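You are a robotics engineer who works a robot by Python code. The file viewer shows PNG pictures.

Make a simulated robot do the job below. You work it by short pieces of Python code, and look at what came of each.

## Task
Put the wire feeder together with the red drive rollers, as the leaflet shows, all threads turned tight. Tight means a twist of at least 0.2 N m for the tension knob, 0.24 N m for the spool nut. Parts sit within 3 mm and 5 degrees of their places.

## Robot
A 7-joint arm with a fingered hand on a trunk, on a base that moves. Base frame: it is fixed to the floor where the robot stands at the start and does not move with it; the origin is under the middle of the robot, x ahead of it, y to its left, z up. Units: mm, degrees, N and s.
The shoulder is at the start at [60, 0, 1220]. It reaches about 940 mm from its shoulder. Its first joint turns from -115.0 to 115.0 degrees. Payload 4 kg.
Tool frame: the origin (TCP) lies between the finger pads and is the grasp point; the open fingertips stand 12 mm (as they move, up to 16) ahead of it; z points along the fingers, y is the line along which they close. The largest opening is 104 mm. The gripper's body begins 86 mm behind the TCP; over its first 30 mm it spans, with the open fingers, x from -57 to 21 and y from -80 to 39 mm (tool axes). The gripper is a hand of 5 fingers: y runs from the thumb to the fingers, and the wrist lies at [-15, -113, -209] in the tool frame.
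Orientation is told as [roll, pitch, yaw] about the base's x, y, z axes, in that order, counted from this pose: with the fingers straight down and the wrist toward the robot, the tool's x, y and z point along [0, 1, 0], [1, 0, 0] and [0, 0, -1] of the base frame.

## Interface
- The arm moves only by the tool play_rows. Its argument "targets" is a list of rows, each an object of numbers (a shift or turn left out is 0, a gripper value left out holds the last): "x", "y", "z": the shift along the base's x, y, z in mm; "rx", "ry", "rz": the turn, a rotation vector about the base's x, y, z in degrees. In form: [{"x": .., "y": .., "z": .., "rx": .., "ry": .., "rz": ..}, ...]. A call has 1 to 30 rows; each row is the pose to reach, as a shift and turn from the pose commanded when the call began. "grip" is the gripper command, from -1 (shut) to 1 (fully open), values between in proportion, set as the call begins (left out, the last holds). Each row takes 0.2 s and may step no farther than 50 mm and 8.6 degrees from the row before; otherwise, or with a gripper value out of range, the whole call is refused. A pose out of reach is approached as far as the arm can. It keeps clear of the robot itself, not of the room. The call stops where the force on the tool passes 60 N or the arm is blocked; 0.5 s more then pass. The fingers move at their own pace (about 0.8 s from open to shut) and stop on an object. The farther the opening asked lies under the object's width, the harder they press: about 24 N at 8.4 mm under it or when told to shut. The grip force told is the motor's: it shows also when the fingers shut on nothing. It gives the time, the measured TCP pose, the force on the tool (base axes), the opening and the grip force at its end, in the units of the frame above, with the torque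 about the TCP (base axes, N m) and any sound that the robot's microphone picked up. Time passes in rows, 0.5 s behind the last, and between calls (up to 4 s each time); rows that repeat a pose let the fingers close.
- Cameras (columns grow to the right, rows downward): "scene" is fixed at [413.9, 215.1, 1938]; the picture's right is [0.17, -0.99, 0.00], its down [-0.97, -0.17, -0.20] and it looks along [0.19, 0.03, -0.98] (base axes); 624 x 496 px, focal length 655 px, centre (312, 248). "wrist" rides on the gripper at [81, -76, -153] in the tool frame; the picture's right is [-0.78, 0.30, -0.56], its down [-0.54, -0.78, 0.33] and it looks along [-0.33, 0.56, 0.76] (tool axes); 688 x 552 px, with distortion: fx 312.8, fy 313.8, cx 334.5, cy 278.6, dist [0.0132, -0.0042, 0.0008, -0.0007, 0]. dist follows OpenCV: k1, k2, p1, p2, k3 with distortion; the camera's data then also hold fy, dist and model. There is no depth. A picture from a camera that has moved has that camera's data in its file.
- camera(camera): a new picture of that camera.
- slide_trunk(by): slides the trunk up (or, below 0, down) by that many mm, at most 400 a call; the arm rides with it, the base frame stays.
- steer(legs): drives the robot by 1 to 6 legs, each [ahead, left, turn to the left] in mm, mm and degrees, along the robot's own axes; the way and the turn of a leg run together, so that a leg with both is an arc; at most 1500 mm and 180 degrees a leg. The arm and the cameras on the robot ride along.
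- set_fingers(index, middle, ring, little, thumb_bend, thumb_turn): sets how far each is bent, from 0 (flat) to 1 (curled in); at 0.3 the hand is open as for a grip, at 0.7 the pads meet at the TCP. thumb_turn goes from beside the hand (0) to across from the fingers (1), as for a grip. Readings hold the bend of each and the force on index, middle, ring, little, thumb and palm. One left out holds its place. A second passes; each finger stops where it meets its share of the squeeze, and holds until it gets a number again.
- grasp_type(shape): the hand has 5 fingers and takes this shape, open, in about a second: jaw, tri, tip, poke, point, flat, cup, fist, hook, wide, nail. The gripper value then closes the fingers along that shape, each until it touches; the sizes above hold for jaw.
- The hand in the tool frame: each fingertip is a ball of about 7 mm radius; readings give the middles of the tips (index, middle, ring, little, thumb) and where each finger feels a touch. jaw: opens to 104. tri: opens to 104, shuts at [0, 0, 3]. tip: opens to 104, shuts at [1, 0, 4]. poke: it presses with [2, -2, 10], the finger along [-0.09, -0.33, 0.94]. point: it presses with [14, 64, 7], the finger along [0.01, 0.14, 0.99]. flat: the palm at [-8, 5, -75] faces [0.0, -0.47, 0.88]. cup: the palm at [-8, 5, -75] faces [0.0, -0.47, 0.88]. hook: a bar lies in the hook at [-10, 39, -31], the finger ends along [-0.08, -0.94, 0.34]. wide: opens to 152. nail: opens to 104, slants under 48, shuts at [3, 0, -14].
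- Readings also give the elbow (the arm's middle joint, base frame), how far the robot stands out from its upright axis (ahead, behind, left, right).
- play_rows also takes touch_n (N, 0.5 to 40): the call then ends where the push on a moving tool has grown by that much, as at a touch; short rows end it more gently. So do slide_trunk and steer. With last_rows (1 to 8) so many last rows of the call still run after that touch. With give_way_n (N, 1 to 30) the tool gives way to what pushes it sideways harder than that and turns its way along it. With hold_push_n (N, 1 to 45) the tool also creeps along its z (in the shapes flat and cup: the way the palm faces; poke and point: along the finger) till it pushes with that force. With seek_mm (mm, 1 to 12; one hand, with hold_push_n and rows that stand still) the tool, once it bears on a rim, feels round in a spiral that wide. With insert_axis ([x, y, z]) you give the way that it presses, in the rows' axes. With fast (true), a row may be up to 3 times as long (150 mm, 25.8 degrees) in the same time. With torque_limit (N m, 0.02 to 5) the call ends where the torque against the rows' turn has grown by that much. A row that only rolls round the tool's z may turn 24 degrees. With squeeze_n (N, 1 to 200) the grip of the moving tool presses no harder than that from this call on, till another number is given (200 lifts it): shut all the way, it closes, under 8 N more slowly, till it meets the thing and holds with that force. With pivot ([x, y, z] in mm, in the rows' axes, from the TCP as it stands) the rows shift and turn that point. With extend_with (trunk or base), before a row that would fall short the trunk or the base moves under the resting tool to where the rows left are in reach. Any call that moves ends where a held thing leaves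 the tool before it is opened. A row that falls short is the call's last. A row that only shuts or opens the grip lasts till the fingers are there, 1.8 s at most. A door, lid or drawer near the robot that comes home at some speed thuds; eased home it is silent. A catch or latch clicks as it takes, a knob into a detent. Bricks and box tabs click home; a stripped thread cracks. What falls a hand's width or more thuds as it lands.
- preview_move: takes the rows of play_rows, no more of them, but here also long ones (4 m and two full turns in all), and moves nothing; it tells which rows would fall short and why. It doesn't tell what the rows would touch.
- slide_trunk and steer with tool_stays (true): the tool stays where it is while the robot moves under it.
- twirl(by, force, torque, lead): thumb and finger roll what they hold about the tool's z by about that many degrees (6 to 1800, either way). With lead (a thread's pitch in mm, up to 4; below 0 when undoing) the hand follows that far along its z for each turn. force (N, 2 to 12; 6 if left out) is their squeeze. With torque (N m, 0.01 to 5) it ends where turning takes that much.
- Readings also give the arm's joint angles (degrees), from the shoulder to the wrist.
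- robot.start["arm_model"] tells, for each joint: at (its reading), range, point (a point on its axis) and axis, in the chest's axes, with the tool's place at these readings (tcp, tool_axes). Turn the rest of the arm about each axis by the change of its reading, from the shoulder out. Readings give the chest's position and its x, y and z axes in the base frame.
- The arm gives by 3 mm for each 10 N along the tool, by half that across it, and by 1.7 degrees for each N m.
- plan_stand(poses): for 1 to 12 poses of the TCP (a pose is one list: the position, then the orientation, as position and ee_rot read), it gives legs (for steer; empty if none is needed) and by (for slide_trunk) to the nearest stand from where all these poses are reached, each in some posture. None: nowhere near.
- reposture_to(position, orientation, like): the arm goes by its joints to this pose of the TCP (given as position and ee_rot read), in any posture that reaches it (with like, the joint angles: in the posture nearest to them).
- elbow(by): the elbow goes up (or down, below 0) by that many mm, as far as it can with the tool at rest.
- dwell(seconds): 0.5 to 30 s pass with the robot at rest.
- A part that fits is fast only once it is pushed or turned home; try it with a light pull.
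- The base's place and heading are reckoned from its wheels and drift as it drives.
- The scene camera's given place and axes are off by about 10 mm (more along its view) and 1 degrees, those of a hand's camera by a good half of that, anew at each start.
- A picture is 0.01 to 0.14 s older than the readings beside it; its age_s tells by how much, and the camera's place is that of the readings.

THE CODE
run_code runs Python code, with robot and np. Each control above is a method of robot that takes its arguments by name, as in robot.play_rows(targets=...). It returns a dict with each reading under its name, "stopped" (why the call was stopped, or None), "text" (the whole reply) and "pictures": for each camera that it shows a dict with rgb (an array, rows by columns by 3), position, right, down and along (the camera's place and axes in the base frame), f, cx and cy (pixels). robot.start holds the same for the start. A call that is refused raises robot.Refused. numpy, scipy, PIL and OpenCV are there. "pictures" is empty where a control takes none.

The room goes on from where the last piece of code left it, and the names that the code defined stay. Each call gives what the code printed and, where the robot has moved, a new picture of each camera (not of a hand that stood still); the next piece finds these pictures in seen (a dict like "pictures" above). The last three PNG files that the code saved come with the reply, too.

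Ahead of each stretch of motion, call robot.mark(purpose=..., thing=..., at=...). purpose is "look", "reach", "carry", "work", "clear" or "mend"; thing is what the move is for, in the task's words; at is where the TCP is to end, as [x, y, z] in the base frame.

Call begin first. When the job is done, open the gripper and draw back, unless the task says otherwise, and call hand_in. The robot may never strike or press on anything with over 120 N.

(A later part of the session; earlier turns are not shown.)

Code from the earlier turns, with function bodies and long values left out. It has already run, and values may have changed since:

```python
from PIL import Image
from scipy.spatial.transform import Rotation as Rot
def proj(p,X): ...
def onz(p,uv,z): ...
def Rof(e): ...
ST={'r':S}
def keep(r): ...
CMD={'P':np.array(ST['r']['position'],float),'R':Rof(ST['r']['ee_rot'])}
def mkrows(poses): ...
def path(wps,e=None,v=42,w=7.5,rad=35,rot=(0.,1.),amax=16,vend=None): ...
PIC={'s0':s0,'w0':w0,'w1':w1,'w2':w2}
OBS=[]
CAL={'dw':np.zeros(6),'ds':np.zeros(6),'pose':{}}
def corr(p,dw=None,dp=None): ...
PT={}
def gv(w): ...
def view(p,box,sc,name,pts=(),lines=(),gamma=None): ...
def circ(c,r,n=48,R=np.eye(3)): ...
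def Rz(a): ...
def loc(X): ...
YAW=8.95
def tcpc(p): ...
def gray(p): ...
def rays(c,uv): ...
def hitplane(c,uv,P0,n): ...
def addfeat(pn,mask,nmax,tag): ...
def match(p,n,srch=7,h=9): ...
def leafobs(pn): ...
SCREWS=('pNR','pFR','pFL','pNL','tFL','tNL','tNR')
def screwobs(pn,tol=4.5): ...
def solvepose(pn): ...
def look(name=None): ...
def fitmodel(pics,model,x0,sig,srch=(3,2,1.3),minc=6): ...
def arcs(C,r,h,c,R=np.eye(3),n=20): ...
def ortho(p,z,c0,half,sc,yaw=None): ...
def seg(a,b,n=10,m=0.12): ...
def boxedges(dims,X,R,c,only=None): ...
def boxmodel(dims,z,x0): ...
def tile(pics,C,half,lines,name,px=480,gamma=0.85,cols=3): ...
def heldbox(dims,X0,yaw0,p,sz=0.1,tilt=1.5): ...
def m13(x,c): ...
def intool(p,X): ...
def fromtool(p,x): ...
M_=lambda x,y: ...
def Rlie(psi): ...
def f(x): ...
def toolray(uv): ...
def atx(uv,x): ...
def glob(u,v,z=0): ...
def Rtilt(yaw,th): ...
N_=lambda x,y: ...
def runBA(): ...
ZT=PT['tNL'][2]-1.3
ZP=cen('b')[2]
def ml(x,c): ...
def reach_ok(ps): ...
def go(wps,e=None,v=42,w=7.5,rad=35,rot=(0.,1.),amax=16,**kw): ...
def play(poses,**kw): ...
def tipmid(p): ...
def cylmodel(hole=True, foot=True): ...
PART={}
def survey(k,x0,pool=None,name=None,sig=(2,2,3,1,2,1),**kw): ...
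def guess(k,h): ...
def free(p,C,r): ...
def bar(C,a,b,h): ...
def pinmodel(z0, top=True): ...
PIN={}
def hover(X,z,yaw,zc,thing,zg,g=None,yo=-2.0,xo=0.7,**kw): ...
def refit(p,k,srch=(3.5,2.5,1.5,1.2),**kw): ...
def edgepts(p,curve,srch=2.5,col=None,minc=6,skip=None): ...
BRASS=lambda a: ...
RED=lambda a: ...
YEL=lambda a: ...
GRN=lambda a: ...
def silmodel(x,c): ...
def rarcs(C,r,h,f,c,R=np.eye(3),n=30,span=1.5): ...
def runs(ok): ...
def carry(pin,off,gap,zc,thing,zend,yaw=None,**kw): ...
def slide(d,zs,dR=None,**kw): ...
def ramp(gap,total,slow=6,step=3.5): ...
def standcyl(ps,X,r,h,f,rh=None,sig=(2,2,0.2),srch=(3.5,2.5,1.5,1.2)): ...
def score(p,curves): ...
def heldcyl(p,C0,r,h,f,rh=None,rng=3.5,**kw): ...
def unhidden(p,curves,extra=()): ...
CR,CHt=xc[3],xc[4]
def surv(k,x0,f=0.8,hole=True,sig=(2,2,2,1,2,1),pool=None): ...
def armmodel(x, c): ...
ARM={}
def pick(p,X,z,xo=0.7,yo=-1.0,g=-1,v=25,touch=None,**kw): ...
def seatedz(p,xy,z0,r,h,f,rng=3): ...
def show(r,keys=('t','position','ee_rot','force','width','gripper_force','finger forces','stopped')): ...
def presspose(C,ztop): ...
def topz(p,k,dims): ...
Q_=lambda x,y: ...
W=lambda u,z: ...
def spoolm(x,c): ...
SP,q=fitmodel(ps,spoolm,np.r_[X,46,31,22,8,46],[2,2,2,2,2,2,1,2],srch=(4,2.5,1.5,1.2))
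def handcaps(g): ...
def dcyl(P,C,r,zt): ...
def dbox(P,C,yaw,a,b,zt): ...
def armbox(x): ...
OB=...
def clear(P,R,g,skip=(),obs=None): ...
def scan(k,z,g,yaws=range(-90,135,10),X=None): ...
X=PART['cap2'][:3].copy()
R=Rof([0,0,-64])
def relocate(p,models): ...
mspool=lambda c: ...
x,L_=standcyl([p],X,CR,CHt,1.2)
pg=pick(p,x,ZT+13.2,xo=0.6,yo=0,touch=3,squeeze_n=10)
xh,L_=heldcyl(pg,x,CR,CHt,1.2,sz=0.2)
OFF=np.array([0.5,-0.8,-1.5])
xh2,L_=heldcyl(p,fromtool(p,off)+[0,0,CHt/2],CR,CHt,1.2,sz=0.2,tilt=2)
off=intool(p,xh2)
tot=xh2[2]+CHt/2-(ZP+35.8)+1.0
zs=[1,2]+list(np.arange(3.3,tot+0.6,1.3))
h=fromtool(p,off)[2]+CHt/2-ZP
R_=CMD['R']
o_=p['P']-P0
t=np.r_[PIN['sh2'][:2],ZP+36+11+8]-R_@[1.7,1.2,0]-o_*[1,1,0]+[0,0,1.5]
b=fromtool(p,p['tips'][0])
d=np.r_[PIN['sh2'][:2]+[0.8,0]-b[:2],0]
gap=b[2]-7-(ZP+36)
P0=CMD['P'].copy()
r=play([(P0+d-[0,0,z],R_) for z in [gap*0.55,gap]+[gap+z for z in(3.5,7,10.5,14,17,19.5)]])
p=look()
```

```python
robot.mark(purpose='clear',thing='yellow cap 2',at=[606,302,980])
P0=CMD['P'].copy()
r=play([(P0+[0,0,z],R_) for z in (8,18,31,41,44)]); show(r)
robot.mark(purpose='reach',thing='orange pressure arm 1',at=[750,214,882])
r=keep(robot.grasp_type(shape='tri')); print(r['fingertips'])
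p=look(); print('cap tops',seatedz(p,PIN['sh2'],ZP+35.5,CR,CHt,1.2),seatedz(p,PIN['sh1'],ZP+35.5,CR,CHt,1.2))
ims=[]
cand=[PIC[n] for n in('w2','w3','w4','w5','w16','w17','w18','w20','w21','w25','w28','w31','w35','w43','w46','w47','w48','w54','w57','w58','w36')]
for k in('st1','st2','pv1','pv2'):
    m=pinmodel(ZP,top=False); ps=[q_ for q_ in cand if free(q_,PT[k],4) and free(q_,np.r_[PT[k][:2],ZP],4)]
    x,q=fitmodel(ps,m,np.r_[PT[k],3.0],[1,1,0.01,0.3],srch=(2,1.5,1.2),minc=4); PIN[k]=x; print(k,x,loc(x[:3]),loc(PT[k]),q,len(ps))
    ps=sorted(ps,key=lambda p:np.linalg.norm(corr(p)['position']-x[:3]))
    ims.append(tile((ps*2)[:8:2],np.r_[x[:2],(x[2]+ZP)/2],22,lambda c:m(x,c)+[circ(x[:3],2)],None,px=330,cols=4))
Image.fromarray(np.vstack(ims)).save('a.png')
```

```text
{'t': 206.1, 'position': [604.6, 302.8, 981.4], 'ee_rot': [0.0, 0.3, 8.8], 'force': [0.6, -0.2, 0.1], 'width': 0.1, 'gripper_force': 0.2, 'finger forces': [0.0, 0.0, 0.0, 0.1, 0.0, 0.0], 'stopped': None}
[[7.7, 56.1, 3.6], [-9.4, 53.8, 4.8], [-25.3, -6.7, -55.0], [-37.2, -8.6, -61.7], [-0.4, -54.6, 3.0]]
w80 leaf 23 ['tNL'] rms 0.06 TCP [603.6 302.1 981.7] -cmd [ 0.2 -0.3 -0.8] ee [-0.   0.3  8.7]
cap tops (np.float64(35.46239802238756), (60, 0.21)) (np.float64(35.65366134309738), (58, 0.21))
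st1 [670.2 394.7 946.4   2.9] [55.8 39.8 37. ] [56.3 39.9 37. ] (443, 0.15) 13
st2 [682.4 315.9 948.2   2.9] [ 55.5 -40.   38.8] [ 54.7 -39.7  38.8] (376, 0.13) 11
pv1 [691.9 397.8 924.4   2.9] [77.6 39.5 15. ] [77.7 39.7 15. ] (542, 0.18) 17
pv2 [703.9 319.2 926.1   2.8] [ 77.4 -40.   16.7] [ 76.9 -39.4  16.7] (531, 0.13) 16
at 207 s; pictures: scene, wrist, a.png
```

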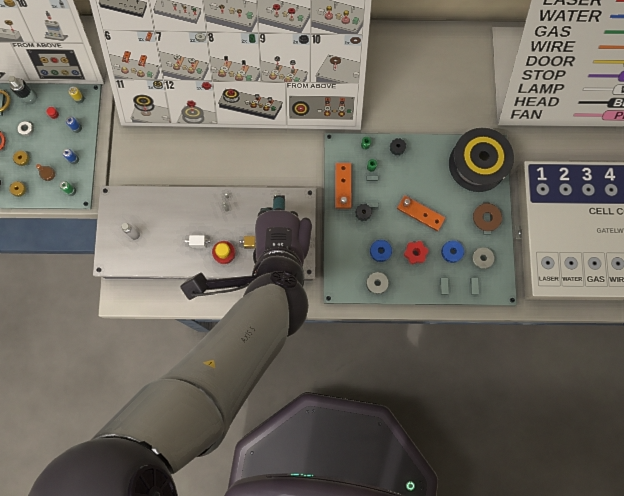

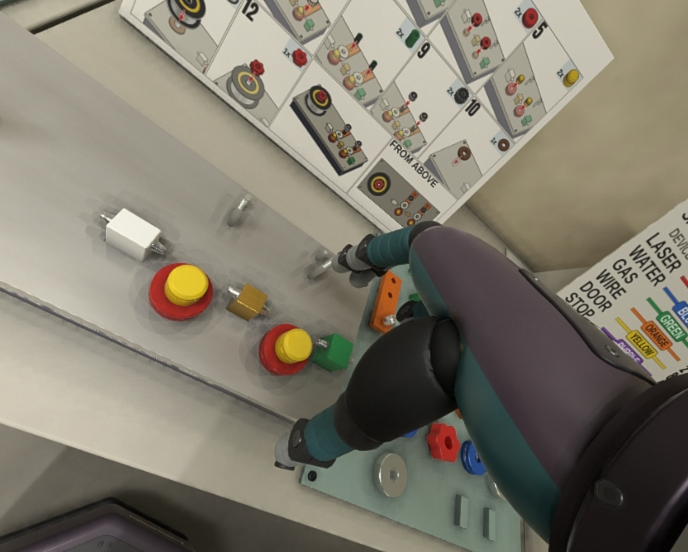

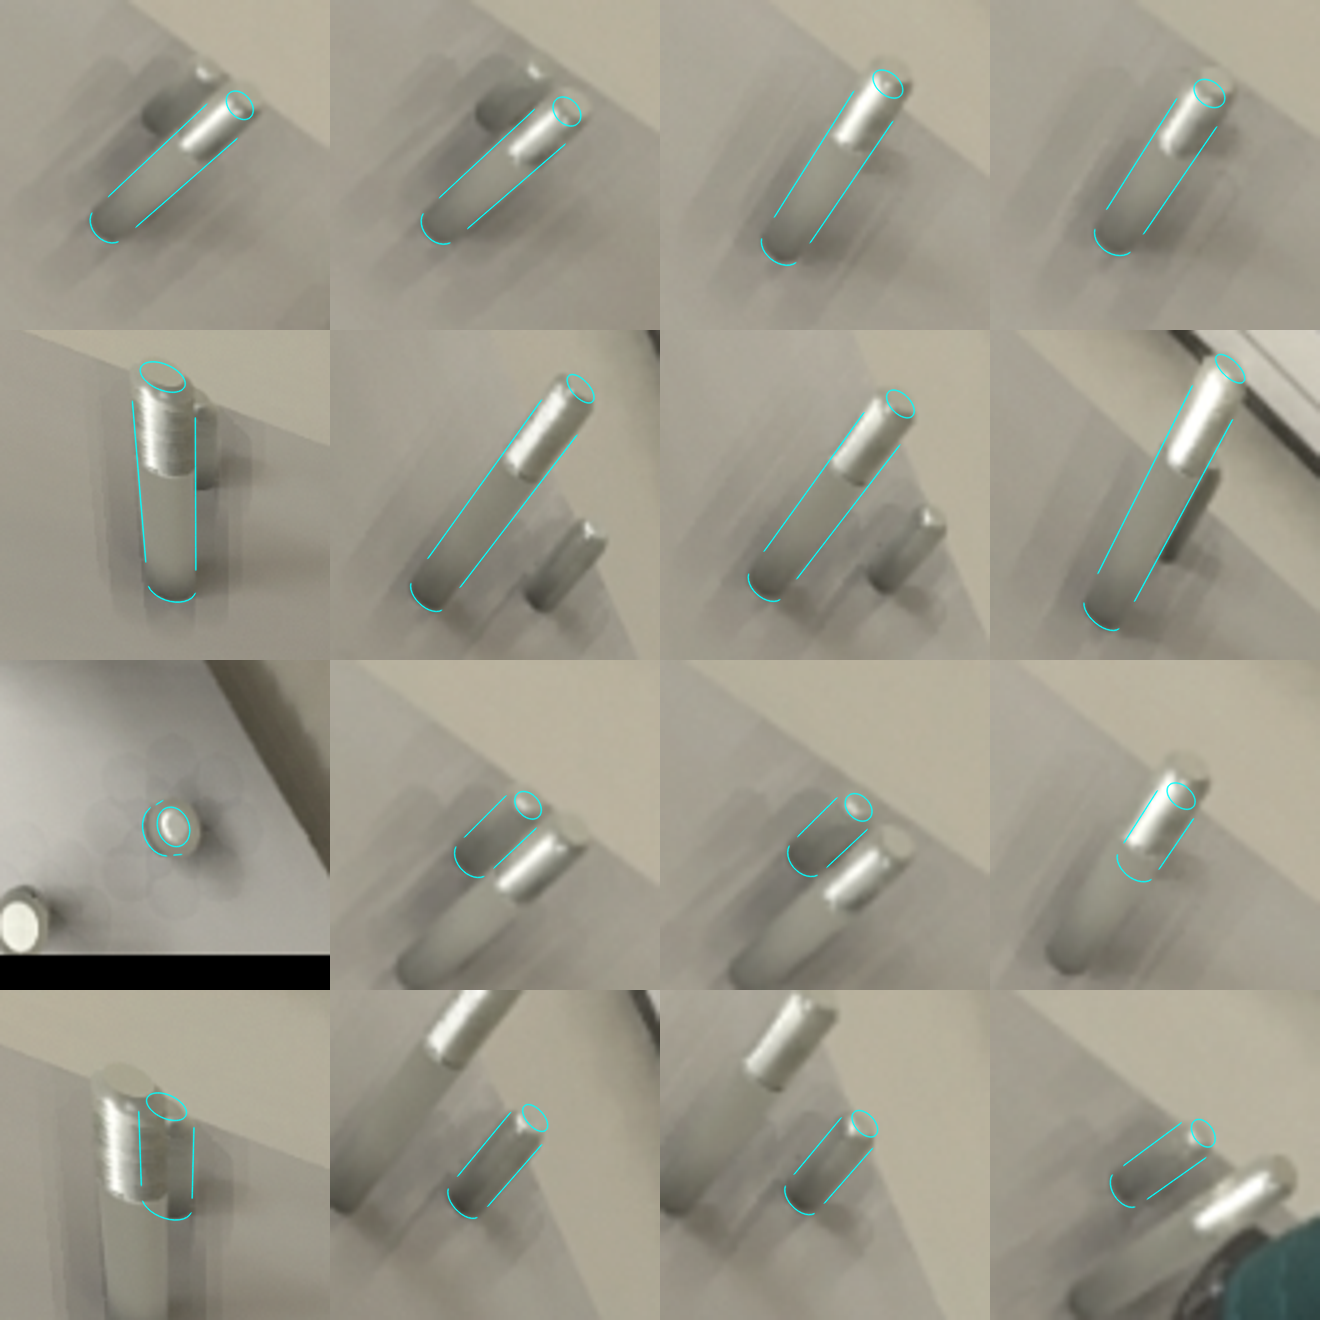

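```python
PIN['st1']=np.r_[glob(55.7,39.8,39.2),3];PIN['st2']=np.r_[glob(55.6,-39.9,39.2),3];PIN['pv1']=np.r_[glob(77.55,39.7,16),3];PIN['pv2']=np.r_[glob(77.5,-39.9,16),3]
del OB['cap2']
xa=ARM['arm1']; G=xa[:3]+Rz(xa[3])@[-31,0,0]; ya=xa[3]+90
OFF=np.array([0.3,-0.6,-1.2])
R=Rof([0,0,ya]); t=np.r_[G[:2],ZT+50]-R@[-0.7,-0.5,0]-OFF
ps=path([[t[0],t[1],975],t],[0,0,ya],rad=40,rot=(0.0,0.8))
print(robot.preview_move(targets=mkrows(ps+[(t-[0,0,34],R),(t+[0,0,70],R),(glob(46,39.8,70),R),(glob(46,39.8,13),R)]))['text'][:400])
reach_ok(ps)
r=play(ps,grip=gv(36)); show(r); print(r['joint angles'],r['elbow'],r['fingertips'])
p=look()
x,q=fitmodel([p],armmodel,xa,[1,1,.2,1,.1,.1,.1,.05,.1]); print(x,q)
view(p,(180,200,460,480),3.5,'a.png',lines=armmodel(xa,corr(p)),gamma=0.8)
```

```text
every row is in reach
fingertips at the last pose, as now bent (base frame): [[643.0, 449.0, 918.0], [661.0, 453.0, 917.0], [687.0, 390.0, 976.0], [699.0, 390.0, 983.0], [670.0, 335.0, 919.0]]
{'t': 213.1, 'position': [748.9, 213.2, 916.8], 'ee_rot': [0.5, 0.2, 98.4], 'force': [0.6, -0.3, 0.1], 'width': 35.9, 'gripper_force': 0.1, 'finger forces': [0.0, 0.1, 0.0, 0.0, 0.0, 0.0], 'stopped': None}
[-17.7, 71.6, -36.4, 67.1, -105.5, -78.8, 44.5] [522.0, 222.3, 1331.4] [[8.9, 25.0, 3.9], [-8.5, 24.8, 4.2], [-25.3, -6.7, -55.0], [-37.5, -7.4, -62.2], [0.3, -25.6, 2.9]]
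w81 leaf 12 ['pNR', 'pFR'] rms 0.12 TCP [749.3 212.9 916.1] -cmd [-0.4 -1.8 -1.5] ee [ 0.6  0.2 98.4]
[781.3 218.  881.4   8.5  25.6   9.1  69.4  21.9   3.6] (75, 0.1)
at 213 s; pictures: scene, wrist, a.png
```

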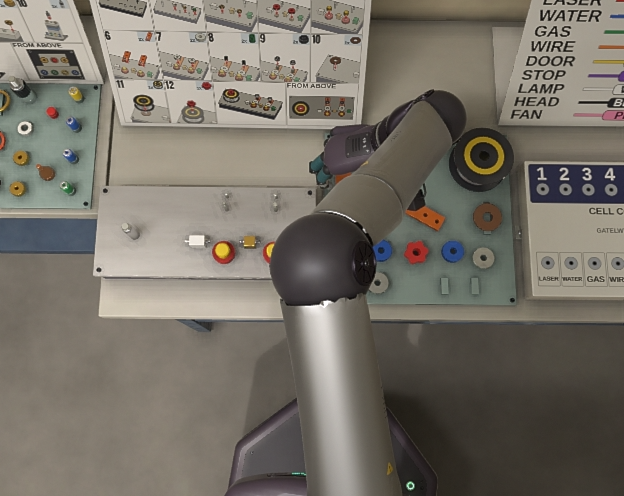

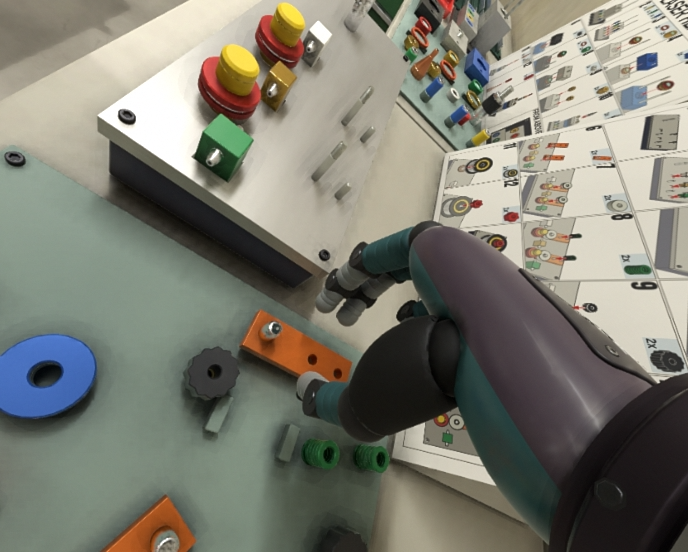

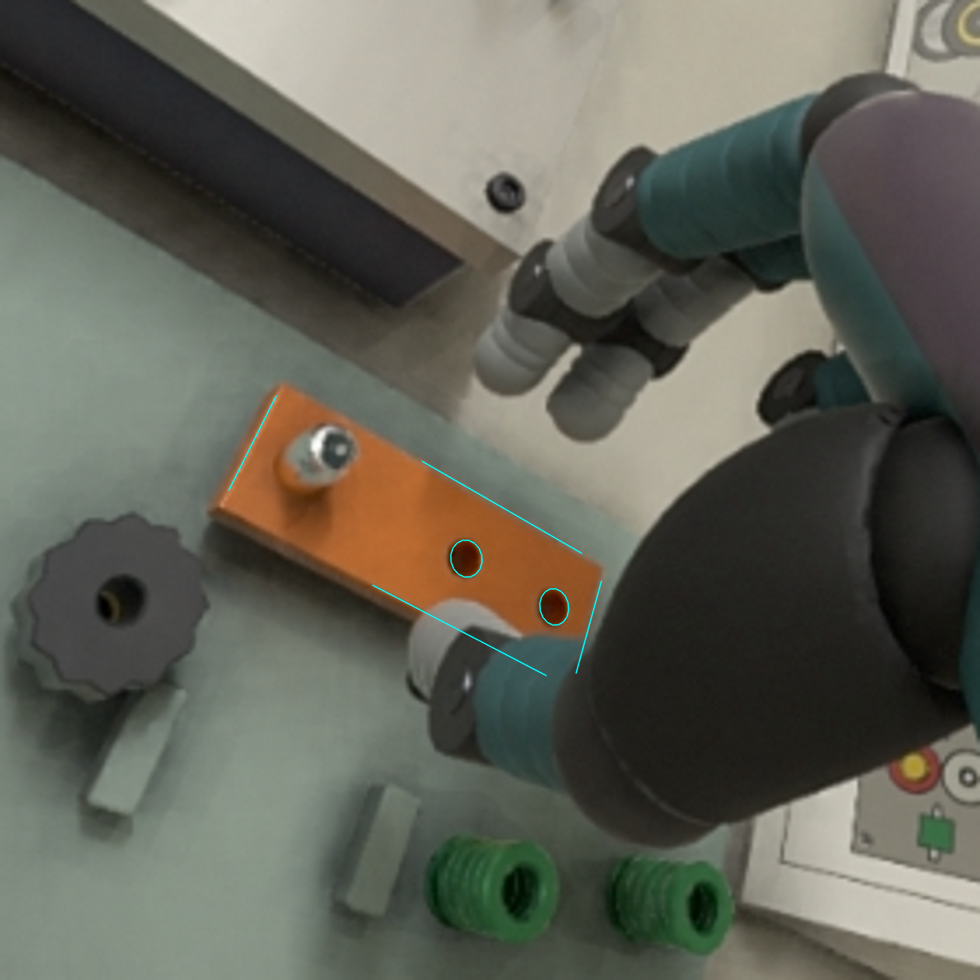

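```python
xa=x.copy(); G=xa[:3]+Rz(xa[3])@[-30.5,0,0]
pg=pick(p,G,ZT+16.2,xo=0.2,yo=-0.5,touch=3,squeeze_n=12); print(ST['r']['fingertips'])
def heldarm(p,X0,yaw0,sz=0.2,tilt=1.0,srch=(3.5,2.2,1.4,1.2),rng=3):
    """pose of the held arm: stud hole's top middle, roll, pitch, yaw"""
    def full(x):
        R=Rz(x[5])@Rot.from_euler('xy',x[3:5],degrees=True).as_matrix(); T=lambda a,b,z=0:x[:3]+R@[a+22,b,z]; w=12.85
        return [seg(T(-69.4,w),T(-69.4,-w),10),seg(T(9,w),T(-69.4,w),40,0.03),seg(T(9,-w,-AT),T(-69.4,-w,-AT),40,0.03),seg(T(-69.4,w,-AT),T(-69.4,-w,-AT),10),circ(T(-22,0),3.55,20,R),circ(T(0,0),3.55,20,R)]
    x0=np.r_[X0,0,0,yaw0]; ex=[(fromtool(p,p['tips'][i]),8.5) for i in(0,1)]+[(fromtool(p,[0,-32,-58]),21),(X0+Rz(yaw0)@[-37,0,8],6),(X0+Rz(yaw0)@[-37,0,13],6)]
    sel=[(k,g) for k,ok in enumerate(unhidden(p,full(x0),ex)) for g in runs(ok)]
    def m(x,c): cs=full(x); return [cs[k][g] for k,g in sel]
    c=corr(p); cand=[x0+np.r_[Rz(yaw0)@[a,b,0],0,0,g] for a in np.arange(-1.5,1.6,.75) for b in np.arange(-rng,rng+.1,.6) for g in(-2,-1,0,1,2)]
    x0=max(cand,key=lambda x:score(p,m(x,c)))
    x,q=fitmodel([p],m,x0,[2,2,sz,tilt,tilt,2],srch=(1.8,1.4,1.2),minc=5); print('held arm',x,q,'in tool',intool(p,x)); return x,(lambda c:m(x,c))
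AT=7.5
xh,L_=heldarm(pg,xa[:3]+Rz(xa[3])@[-22,0,0],xa[3])
view(pg,(240,275,390,410),7,'a.png',lines=L_(corr(pg)),gamma=0.8)
```

```text
{'t': 215.2, 'position': [751.0, 215.7, 882.1], 'ee_rot': [0.5, 0.2, 98.4], 'force': [-0.2, -0.3, 0.4], 'width': 35.9, 'gripper_force': 0.0, 'finger forces': [0.0, 0.1, 0.0, 0.1, 0.0, 0.1], 'stopped': None}
{'t': 216.8, 'position': [751.0, 215.9, 882.0], 'ee_rot': [0.5, 0.2, 98.4], 'force': [0.1, 0.0, 0.0], 'width': 21.9, 'gripper_force': 11.9, 'finger forces': [5.2, 5.1, 0.0, 0.0, 10.3, 0.1], 'stopped': None} mean force: [0.05, 0.07, 0.07]
[7.7, 16.7, 4.3] [0.3, -18.7, 3.0] [[7.5, 12.3, 4.4], [-8.8, 12.6, 3.7], None, None, [-0.7, -14.2, 3.4]]
w82 leaf 13 ['pNR', 'pFR', 'pFL'] rms 0.36 TCP [750.8 215.2 882.2] -cmd [-0.8 -0.6 -1.9] ee [ 0.6  0.3 98.4]
[[7.7, 16.7, 4.3], [-7.9, 16.6, 3.8], [-25.3, -7.1, -61.6], [-36.4, -7.2, -68.6], [0.3, -18.7, 3.0]]
held arm [759.5 216.7 881.5   0.1  -0.1  10.5] (78, 0.12) in tool [-8.8  0.1  0.6]
at 217 s; pictures: scene, wrist, a.png
```

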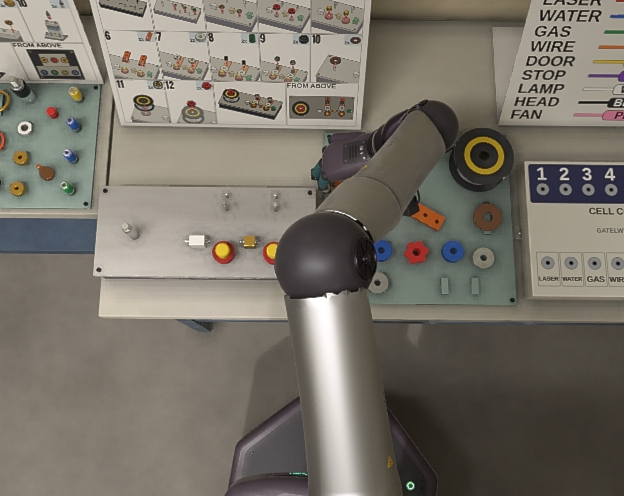

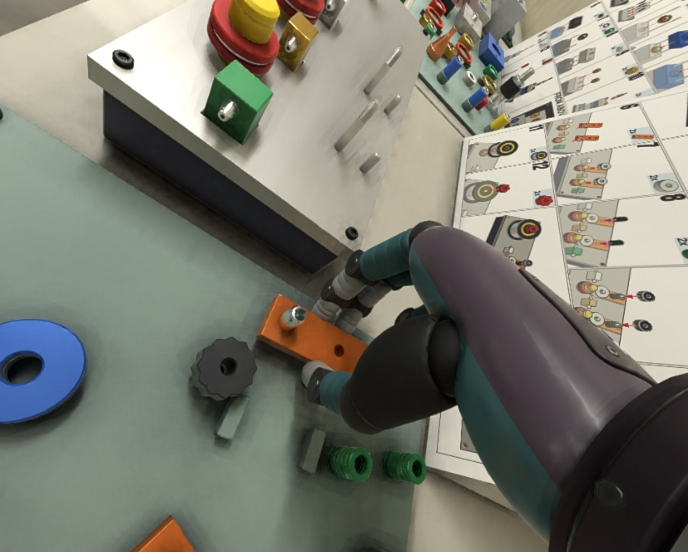

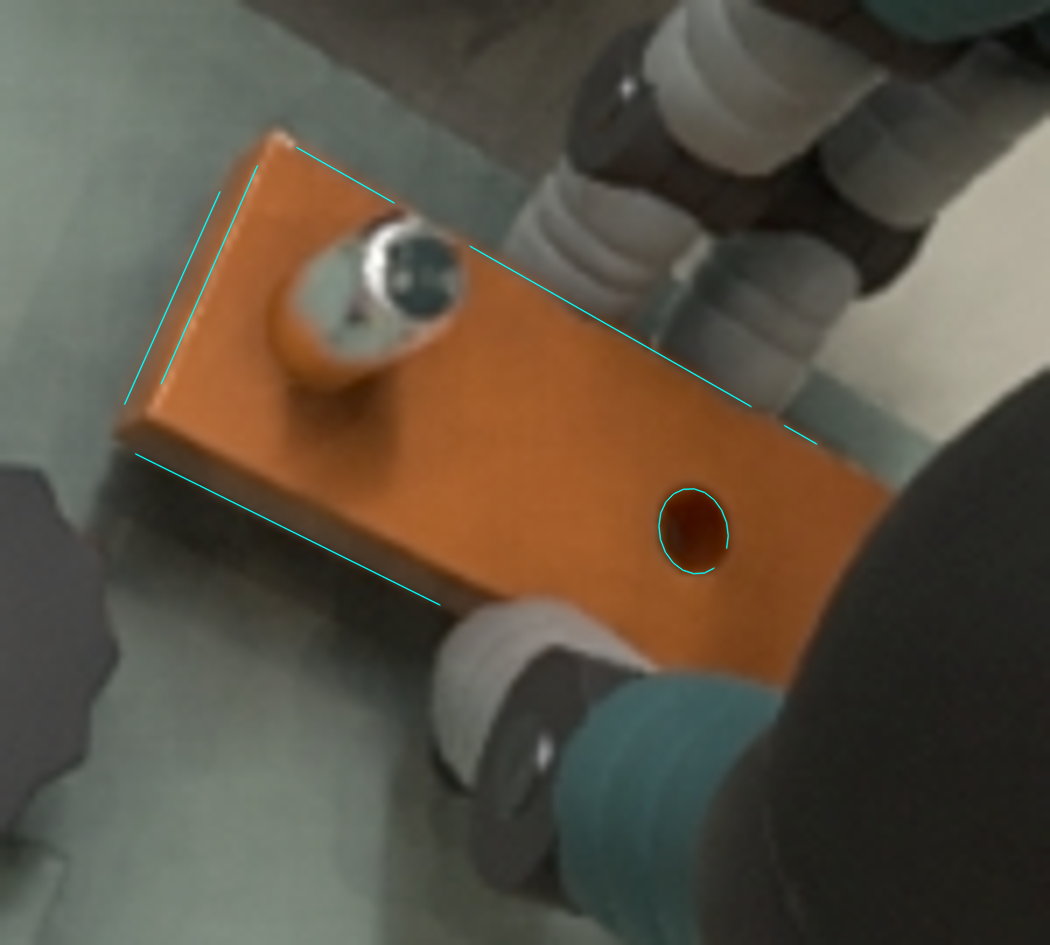

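```python
def armcarry(pg,xh,st,thing,zc=975,**kw):
    off=intool(pg,xh); R1=Rz(YAW-xh[5])@CMD['R']; Rtrue=Rz(YAW-xh[5])@pg['R']
    t=PIN[st][:3]+[0,0,AT+4]-Rtrue@off-OFF
    robot.mark(purpose='carry',thing=thing,at=[t[0],t[1],ZP+13])
    kw.setdefault('v',32); kw.setdefault('amax',10); kw.setdefault('rot',(0.2,0.85))
    r=go([np.r_[CMD['P'][:2],zc],[t[0],t[1],zc],t],R1,rad=25,**kw); show(r); print(r['fingertips'],r['joint angles'])
    p=look()
    xh2,L_=heldarm(p,fromtool(p,off),YAW,tilt=2); print('to stud',PIN[st][:3]-xh2[:3])
    view(p,(240,275,390,420),7,'a.png',lines=L_(corr(p))+pinmodel(ZP)(PIN[st],corr(p))[:3],gamma=0.8)
    return p,xh2
OFF=np.array([-0.6,-1.0,-1.6])
p,xh2=armcarry(pg,xh,'st1','orange pressure arm 1')
```

```text
{'t': 220.1, 'position': [662.9, 395.1, 960.5], 'ee_rot': [0.6, 0.1, 97.1], 'force': [0.4, -0.4, -0.7], 'width': 21.2, 'gripper_force': 12.5, 'finger forces': [5.3, 5.0, 0.0, 0.0, 10.3, 0.1], 'stopped': None}
[[7.7, 16.7, 4.3], [-7.9, 16.6, 3.8], [-25.7, -5.3, -66.2], [-37.2, -4.8, -70.7], [0.3, -18.7, 3.0]] [-40.8, 58.5, -34.1, 85.1, -100.8, -65.7, 53.6]
w83 leaf 1 ['pFL', 'pNL'] rms 0.95 TCP [661.9 393.2 962.4] -cmd [-0.1 -1.3  0. ] ee [ 0.5  0.1 97.1]
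held arm [670.6 394.3 961.7  -1.1  -1.2   7.8] (77, 0.08) in tool [-8.8  0.1  0.6]
to stud [ -0.4   0.4 -13.1]
at 220 s; pictures: scene, wrist, a.png
```

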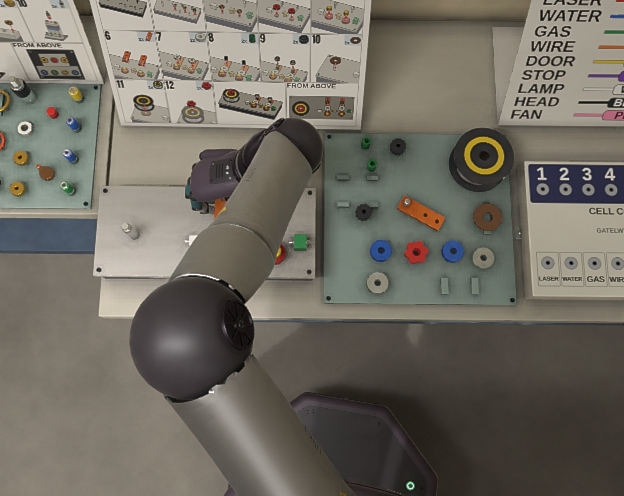

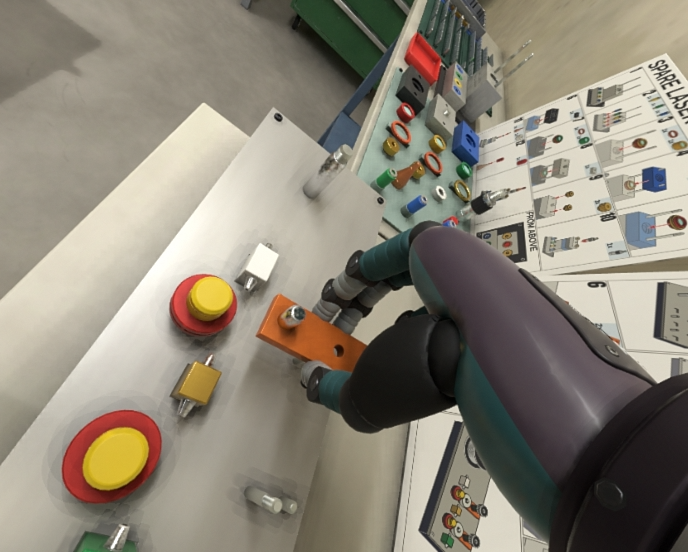

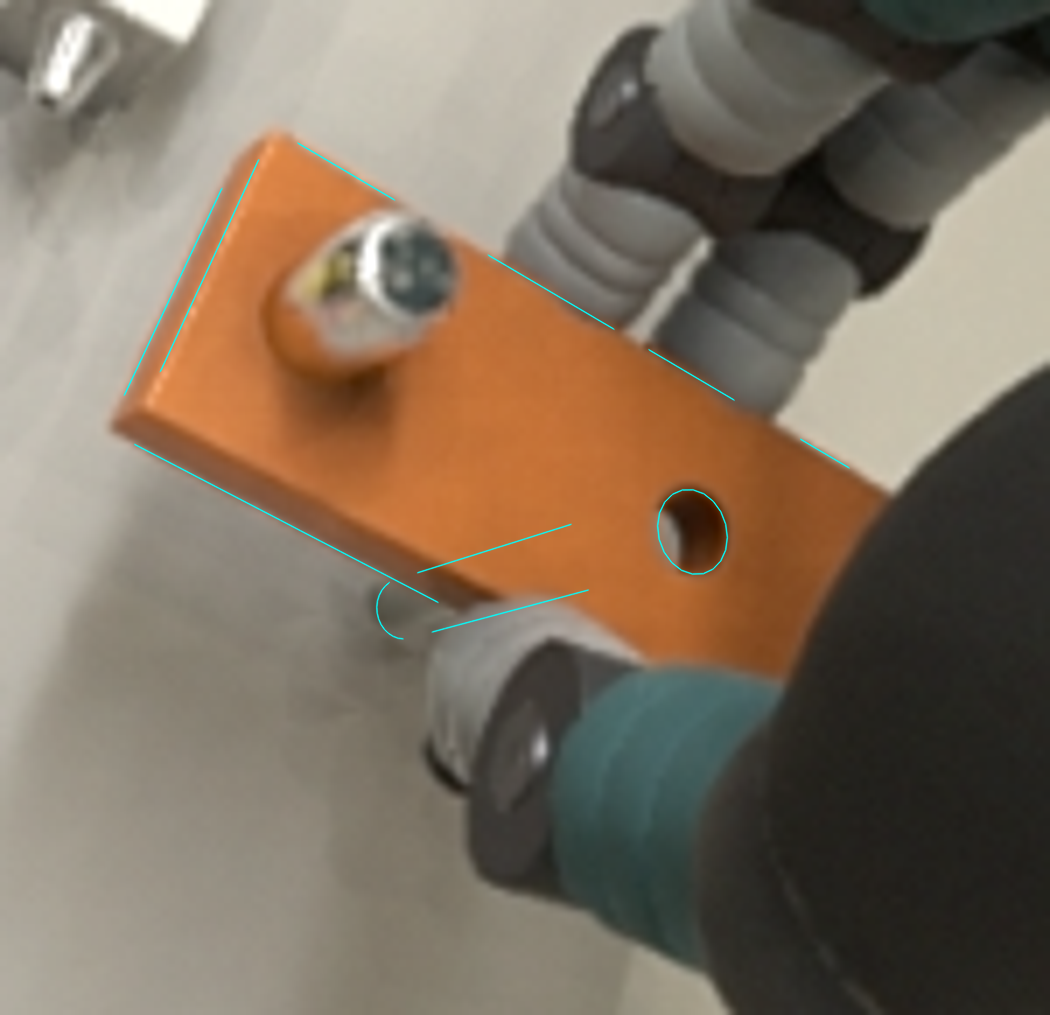

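```python
import inspect
p=look()
view(p,(0,0,688,552),1.6,'a.png',gamma=0.8)
sc=robot.camera(camera='scene')['pictures']['scene']
Image.fromarray(sc['rgb']).resize((1248,992),Image.BICUBIC).save('b.png')
```

```text
w84 leaf 1 ['pFL', 'pNL'] rms 0.94 TCP [661.9 393.2 962.4] -cmd [-0.1 -1.3  0. ] ee [ 0.5  0.1 97.1]
at 220 s; pictures: a.png, b.png
```

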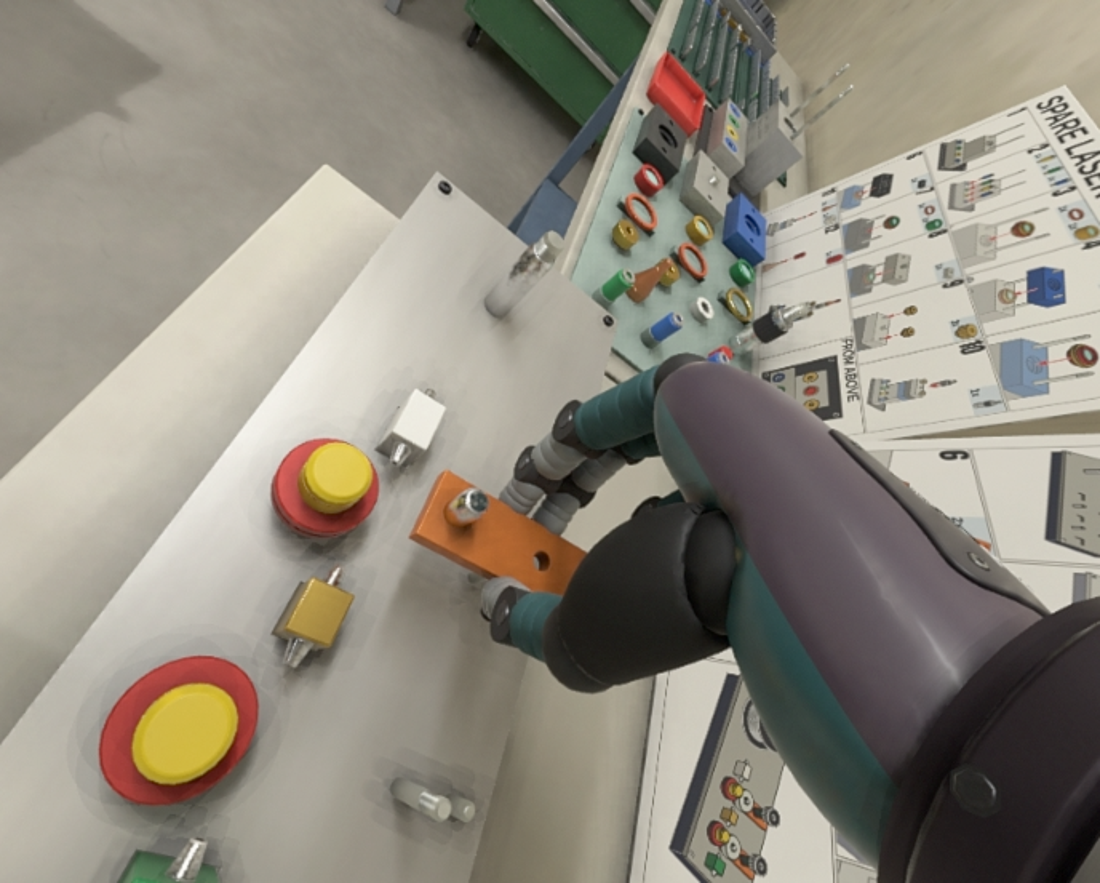

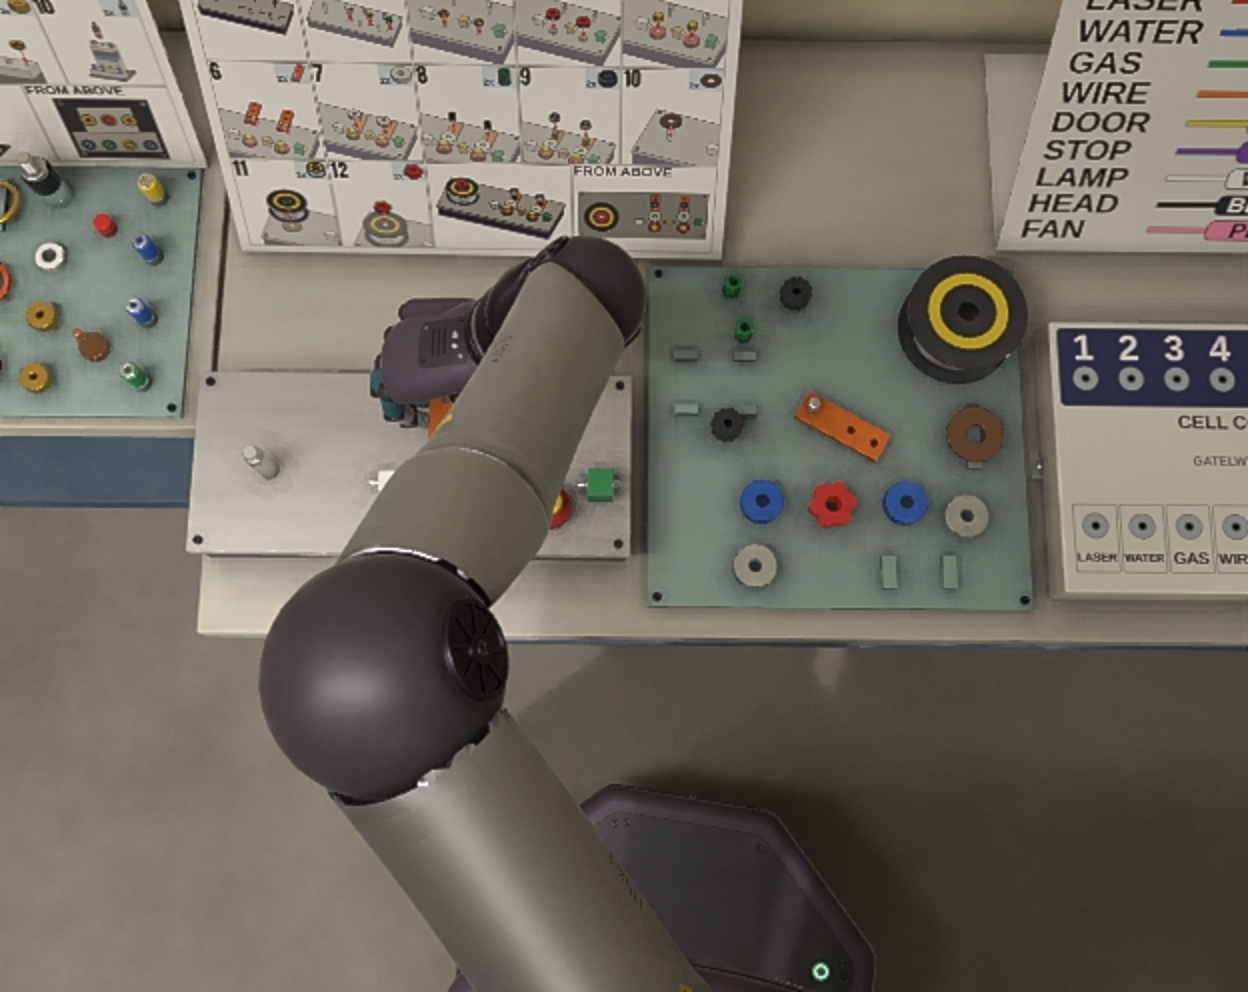

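```python
print(CAL['pose']['w84'])
def capm(k): return lambda c: rarcs(np.r_[PIN[k][:2],ZP+35],10.8,9,1.0,c)[:1]
def rolm(k): return lambda c: rarcs(np.r_[PIN[k][:2],ZP+20],18,12,1.0,c)
ms=[capm('sh1'),capm('sh2'),rolm('sh1'),rolm('sh2'),lambda c:pinmodel(ZP)(PIN['st2'],c),lambda c:pinmodel(ZP)(PIN['pv2'],c),lambda c:pinmodel(ZP)(PIN['st1'],c)[:1]]
c=corr(p)
view(p,(40,250,340,552),4,'a.png',lines=[cv for m in ms for cv in m(c)],gamma=0.8)
```

```text
[-1.3 -0.7  1.4  0.   0.  -0. ]
at 220 s; pictures: a.png
```

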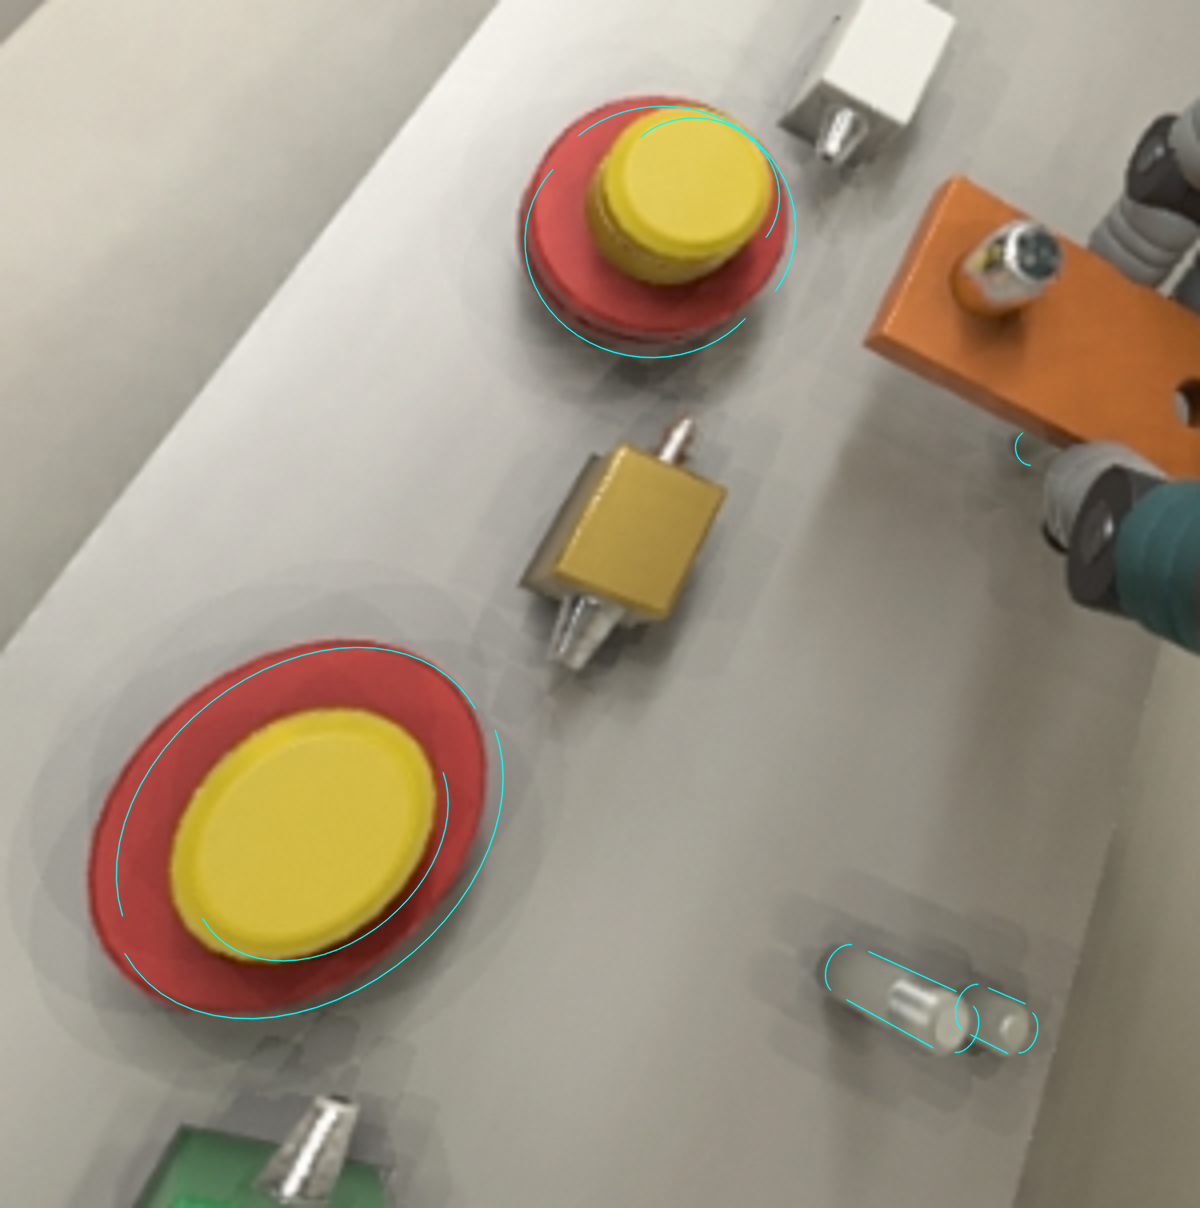

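```python
print([o for o in OBS if o[0]=='w84'])
OBS[:]=[o for o in OBS if not(o[0] in('w84','w83') and o[1] not in SCREWS)]
print(solvepose('w84'),CAL['pose']['w84'])
def topc(k,z,r): return lambda c:[circ(np.r_[PIN[k][:2],ZP+z],r,48)]
ms=[capm('sh1'),topc('sh2',34.2,10.8),rolm('sh1'),topc('sh2',19.3,18),lambda c:pinmodel(ZP)(PIN['st2'],c),lambda c:pinmodel(ZP)(PIN['pv2'],c)[1:]]
relocate(p,ms); relocate(p,ms)
c=corr(p)
view(p,(40,250,340,552),4,'a.png',lines=[cv for m in ms for cv in m(c)]+pinmodel(ZP)(PIN['st1'],c)[:1],gamma=0.8)
for n in ['pFL','pNL']: print(n,proj(c,PT[n]),[o[2] for o in OBS if o[0]=='w84' and o[1]==n])
```

```text
[('w84', 'La9', array([484.3, 510.8]), 0.3), ('w84', 'pFL', array([380.1, 200.1]), 0.3), ('w84', 'pNL', array([278.1, 116.9]), 0.3)]
1.043169075703337 [-1.2 -1.3  2.4  0.   0.   0. ]
relocated by [ 1.7  1.  -2.4] (264, 0.34) TCP [663.7 393.6 961. ]
relocated by [ 0. -0.  0.] (268, 0.35) TCP [663.7 393.6 961. ]
pFL [[380.5 200.2]] [array([380.1, 200.1])]
pNL [[276.9 113. ]] [array([278.1, 116.9])]
at 220 s; pictures: a.png
```

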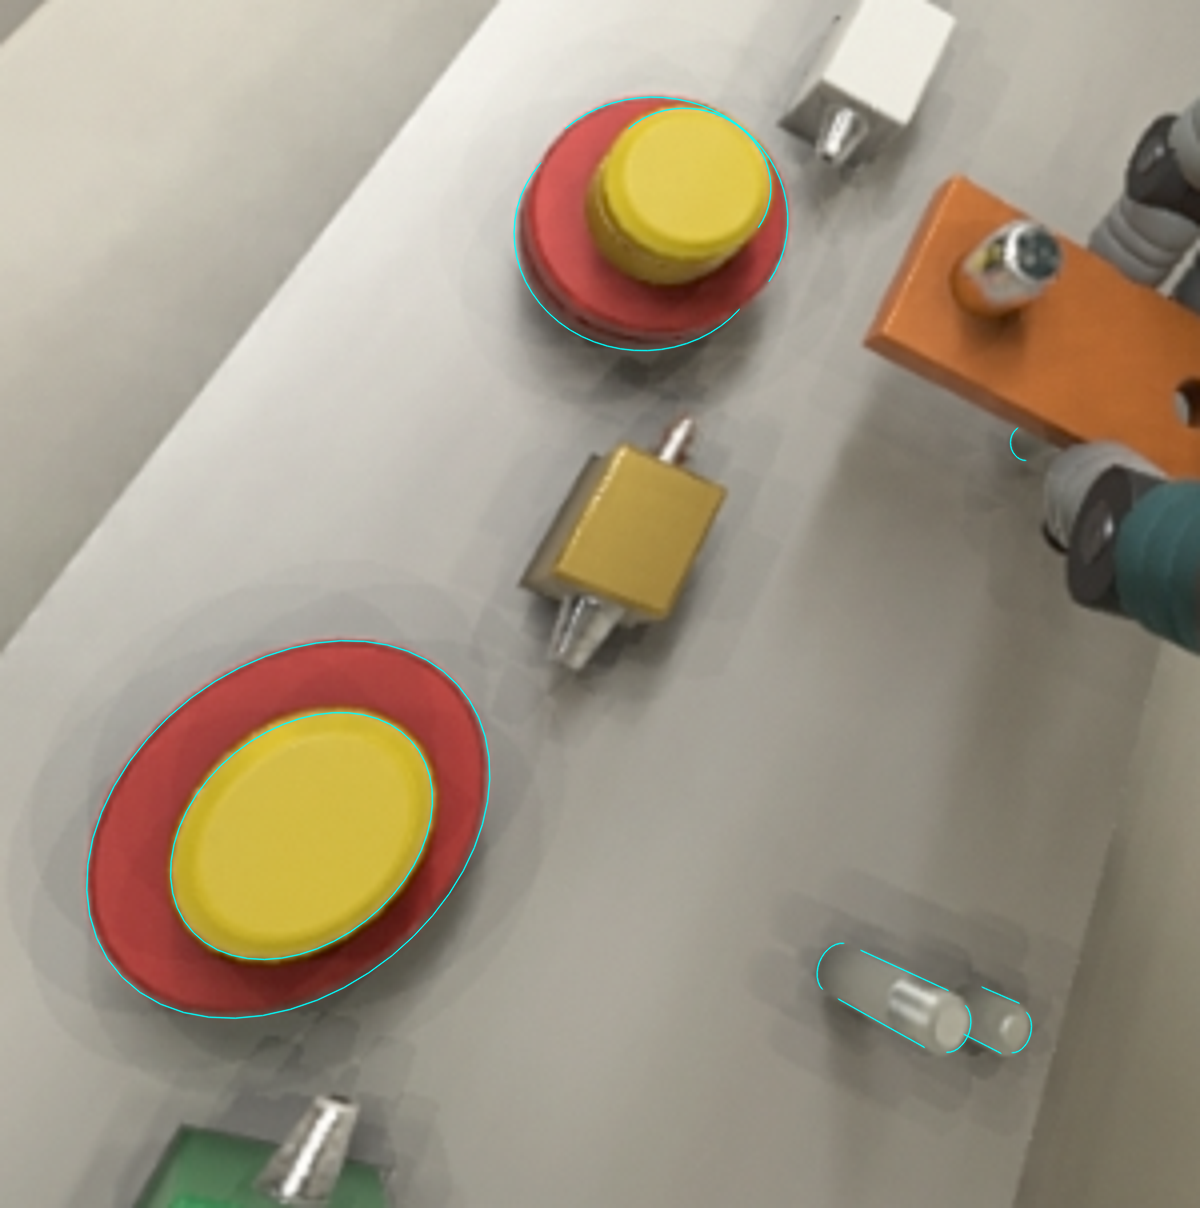

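```python
print([(o[0],o[2]) for o in OBS if o[1]=='pNL'], PT['pNL'], onz(corr(p),[278.1,116.9],PT['pNL'][2]))
PT['pNL']=np.array(onz(corr(p),[278.1,116.9],PT['pNL'][2])).reshape(-1)[:3]
xh2,L_=heldarm(p,fromtool(p,[-8.8,0.1,0.6]),YAW,tilt=2); print('to stud',PIN['st1'][:3]-xh2[:3])
c=corr(p)
view(p,(240,275,390,420),7,'a.png',lines=L_(c)+pinmodel(ZP)(PIN['st1'],c),gamma=0.8)
view(p,(240,275,390,420),7,'b.png',gamma=0.8)
print(p['tips'])
```

```text
[('s0', array([ 98.4, 269.4])), ('w83', array([278.1, 116.9])), ('w84', array([278.1, 116.9]))] [536.7 576.4 912.7] [540.  573.5 912.7]
held arm [672.3 394.7 960.3  -1.1  -1.1   7.8] (77, 0.07) in tool [-8.7  0.1  0.6]
to stud [ -2.2   0.  -11.7]
[[  7.7  16.7   4.3]
 [ -7.9  16.6   3.8]
 [-25.7  -5.3 -66.2]
 [-37.2  -4.8 -70.7]
 [  0.3 -18.7   3. ]]
at 220 s; pictures: a.png, b.png
```

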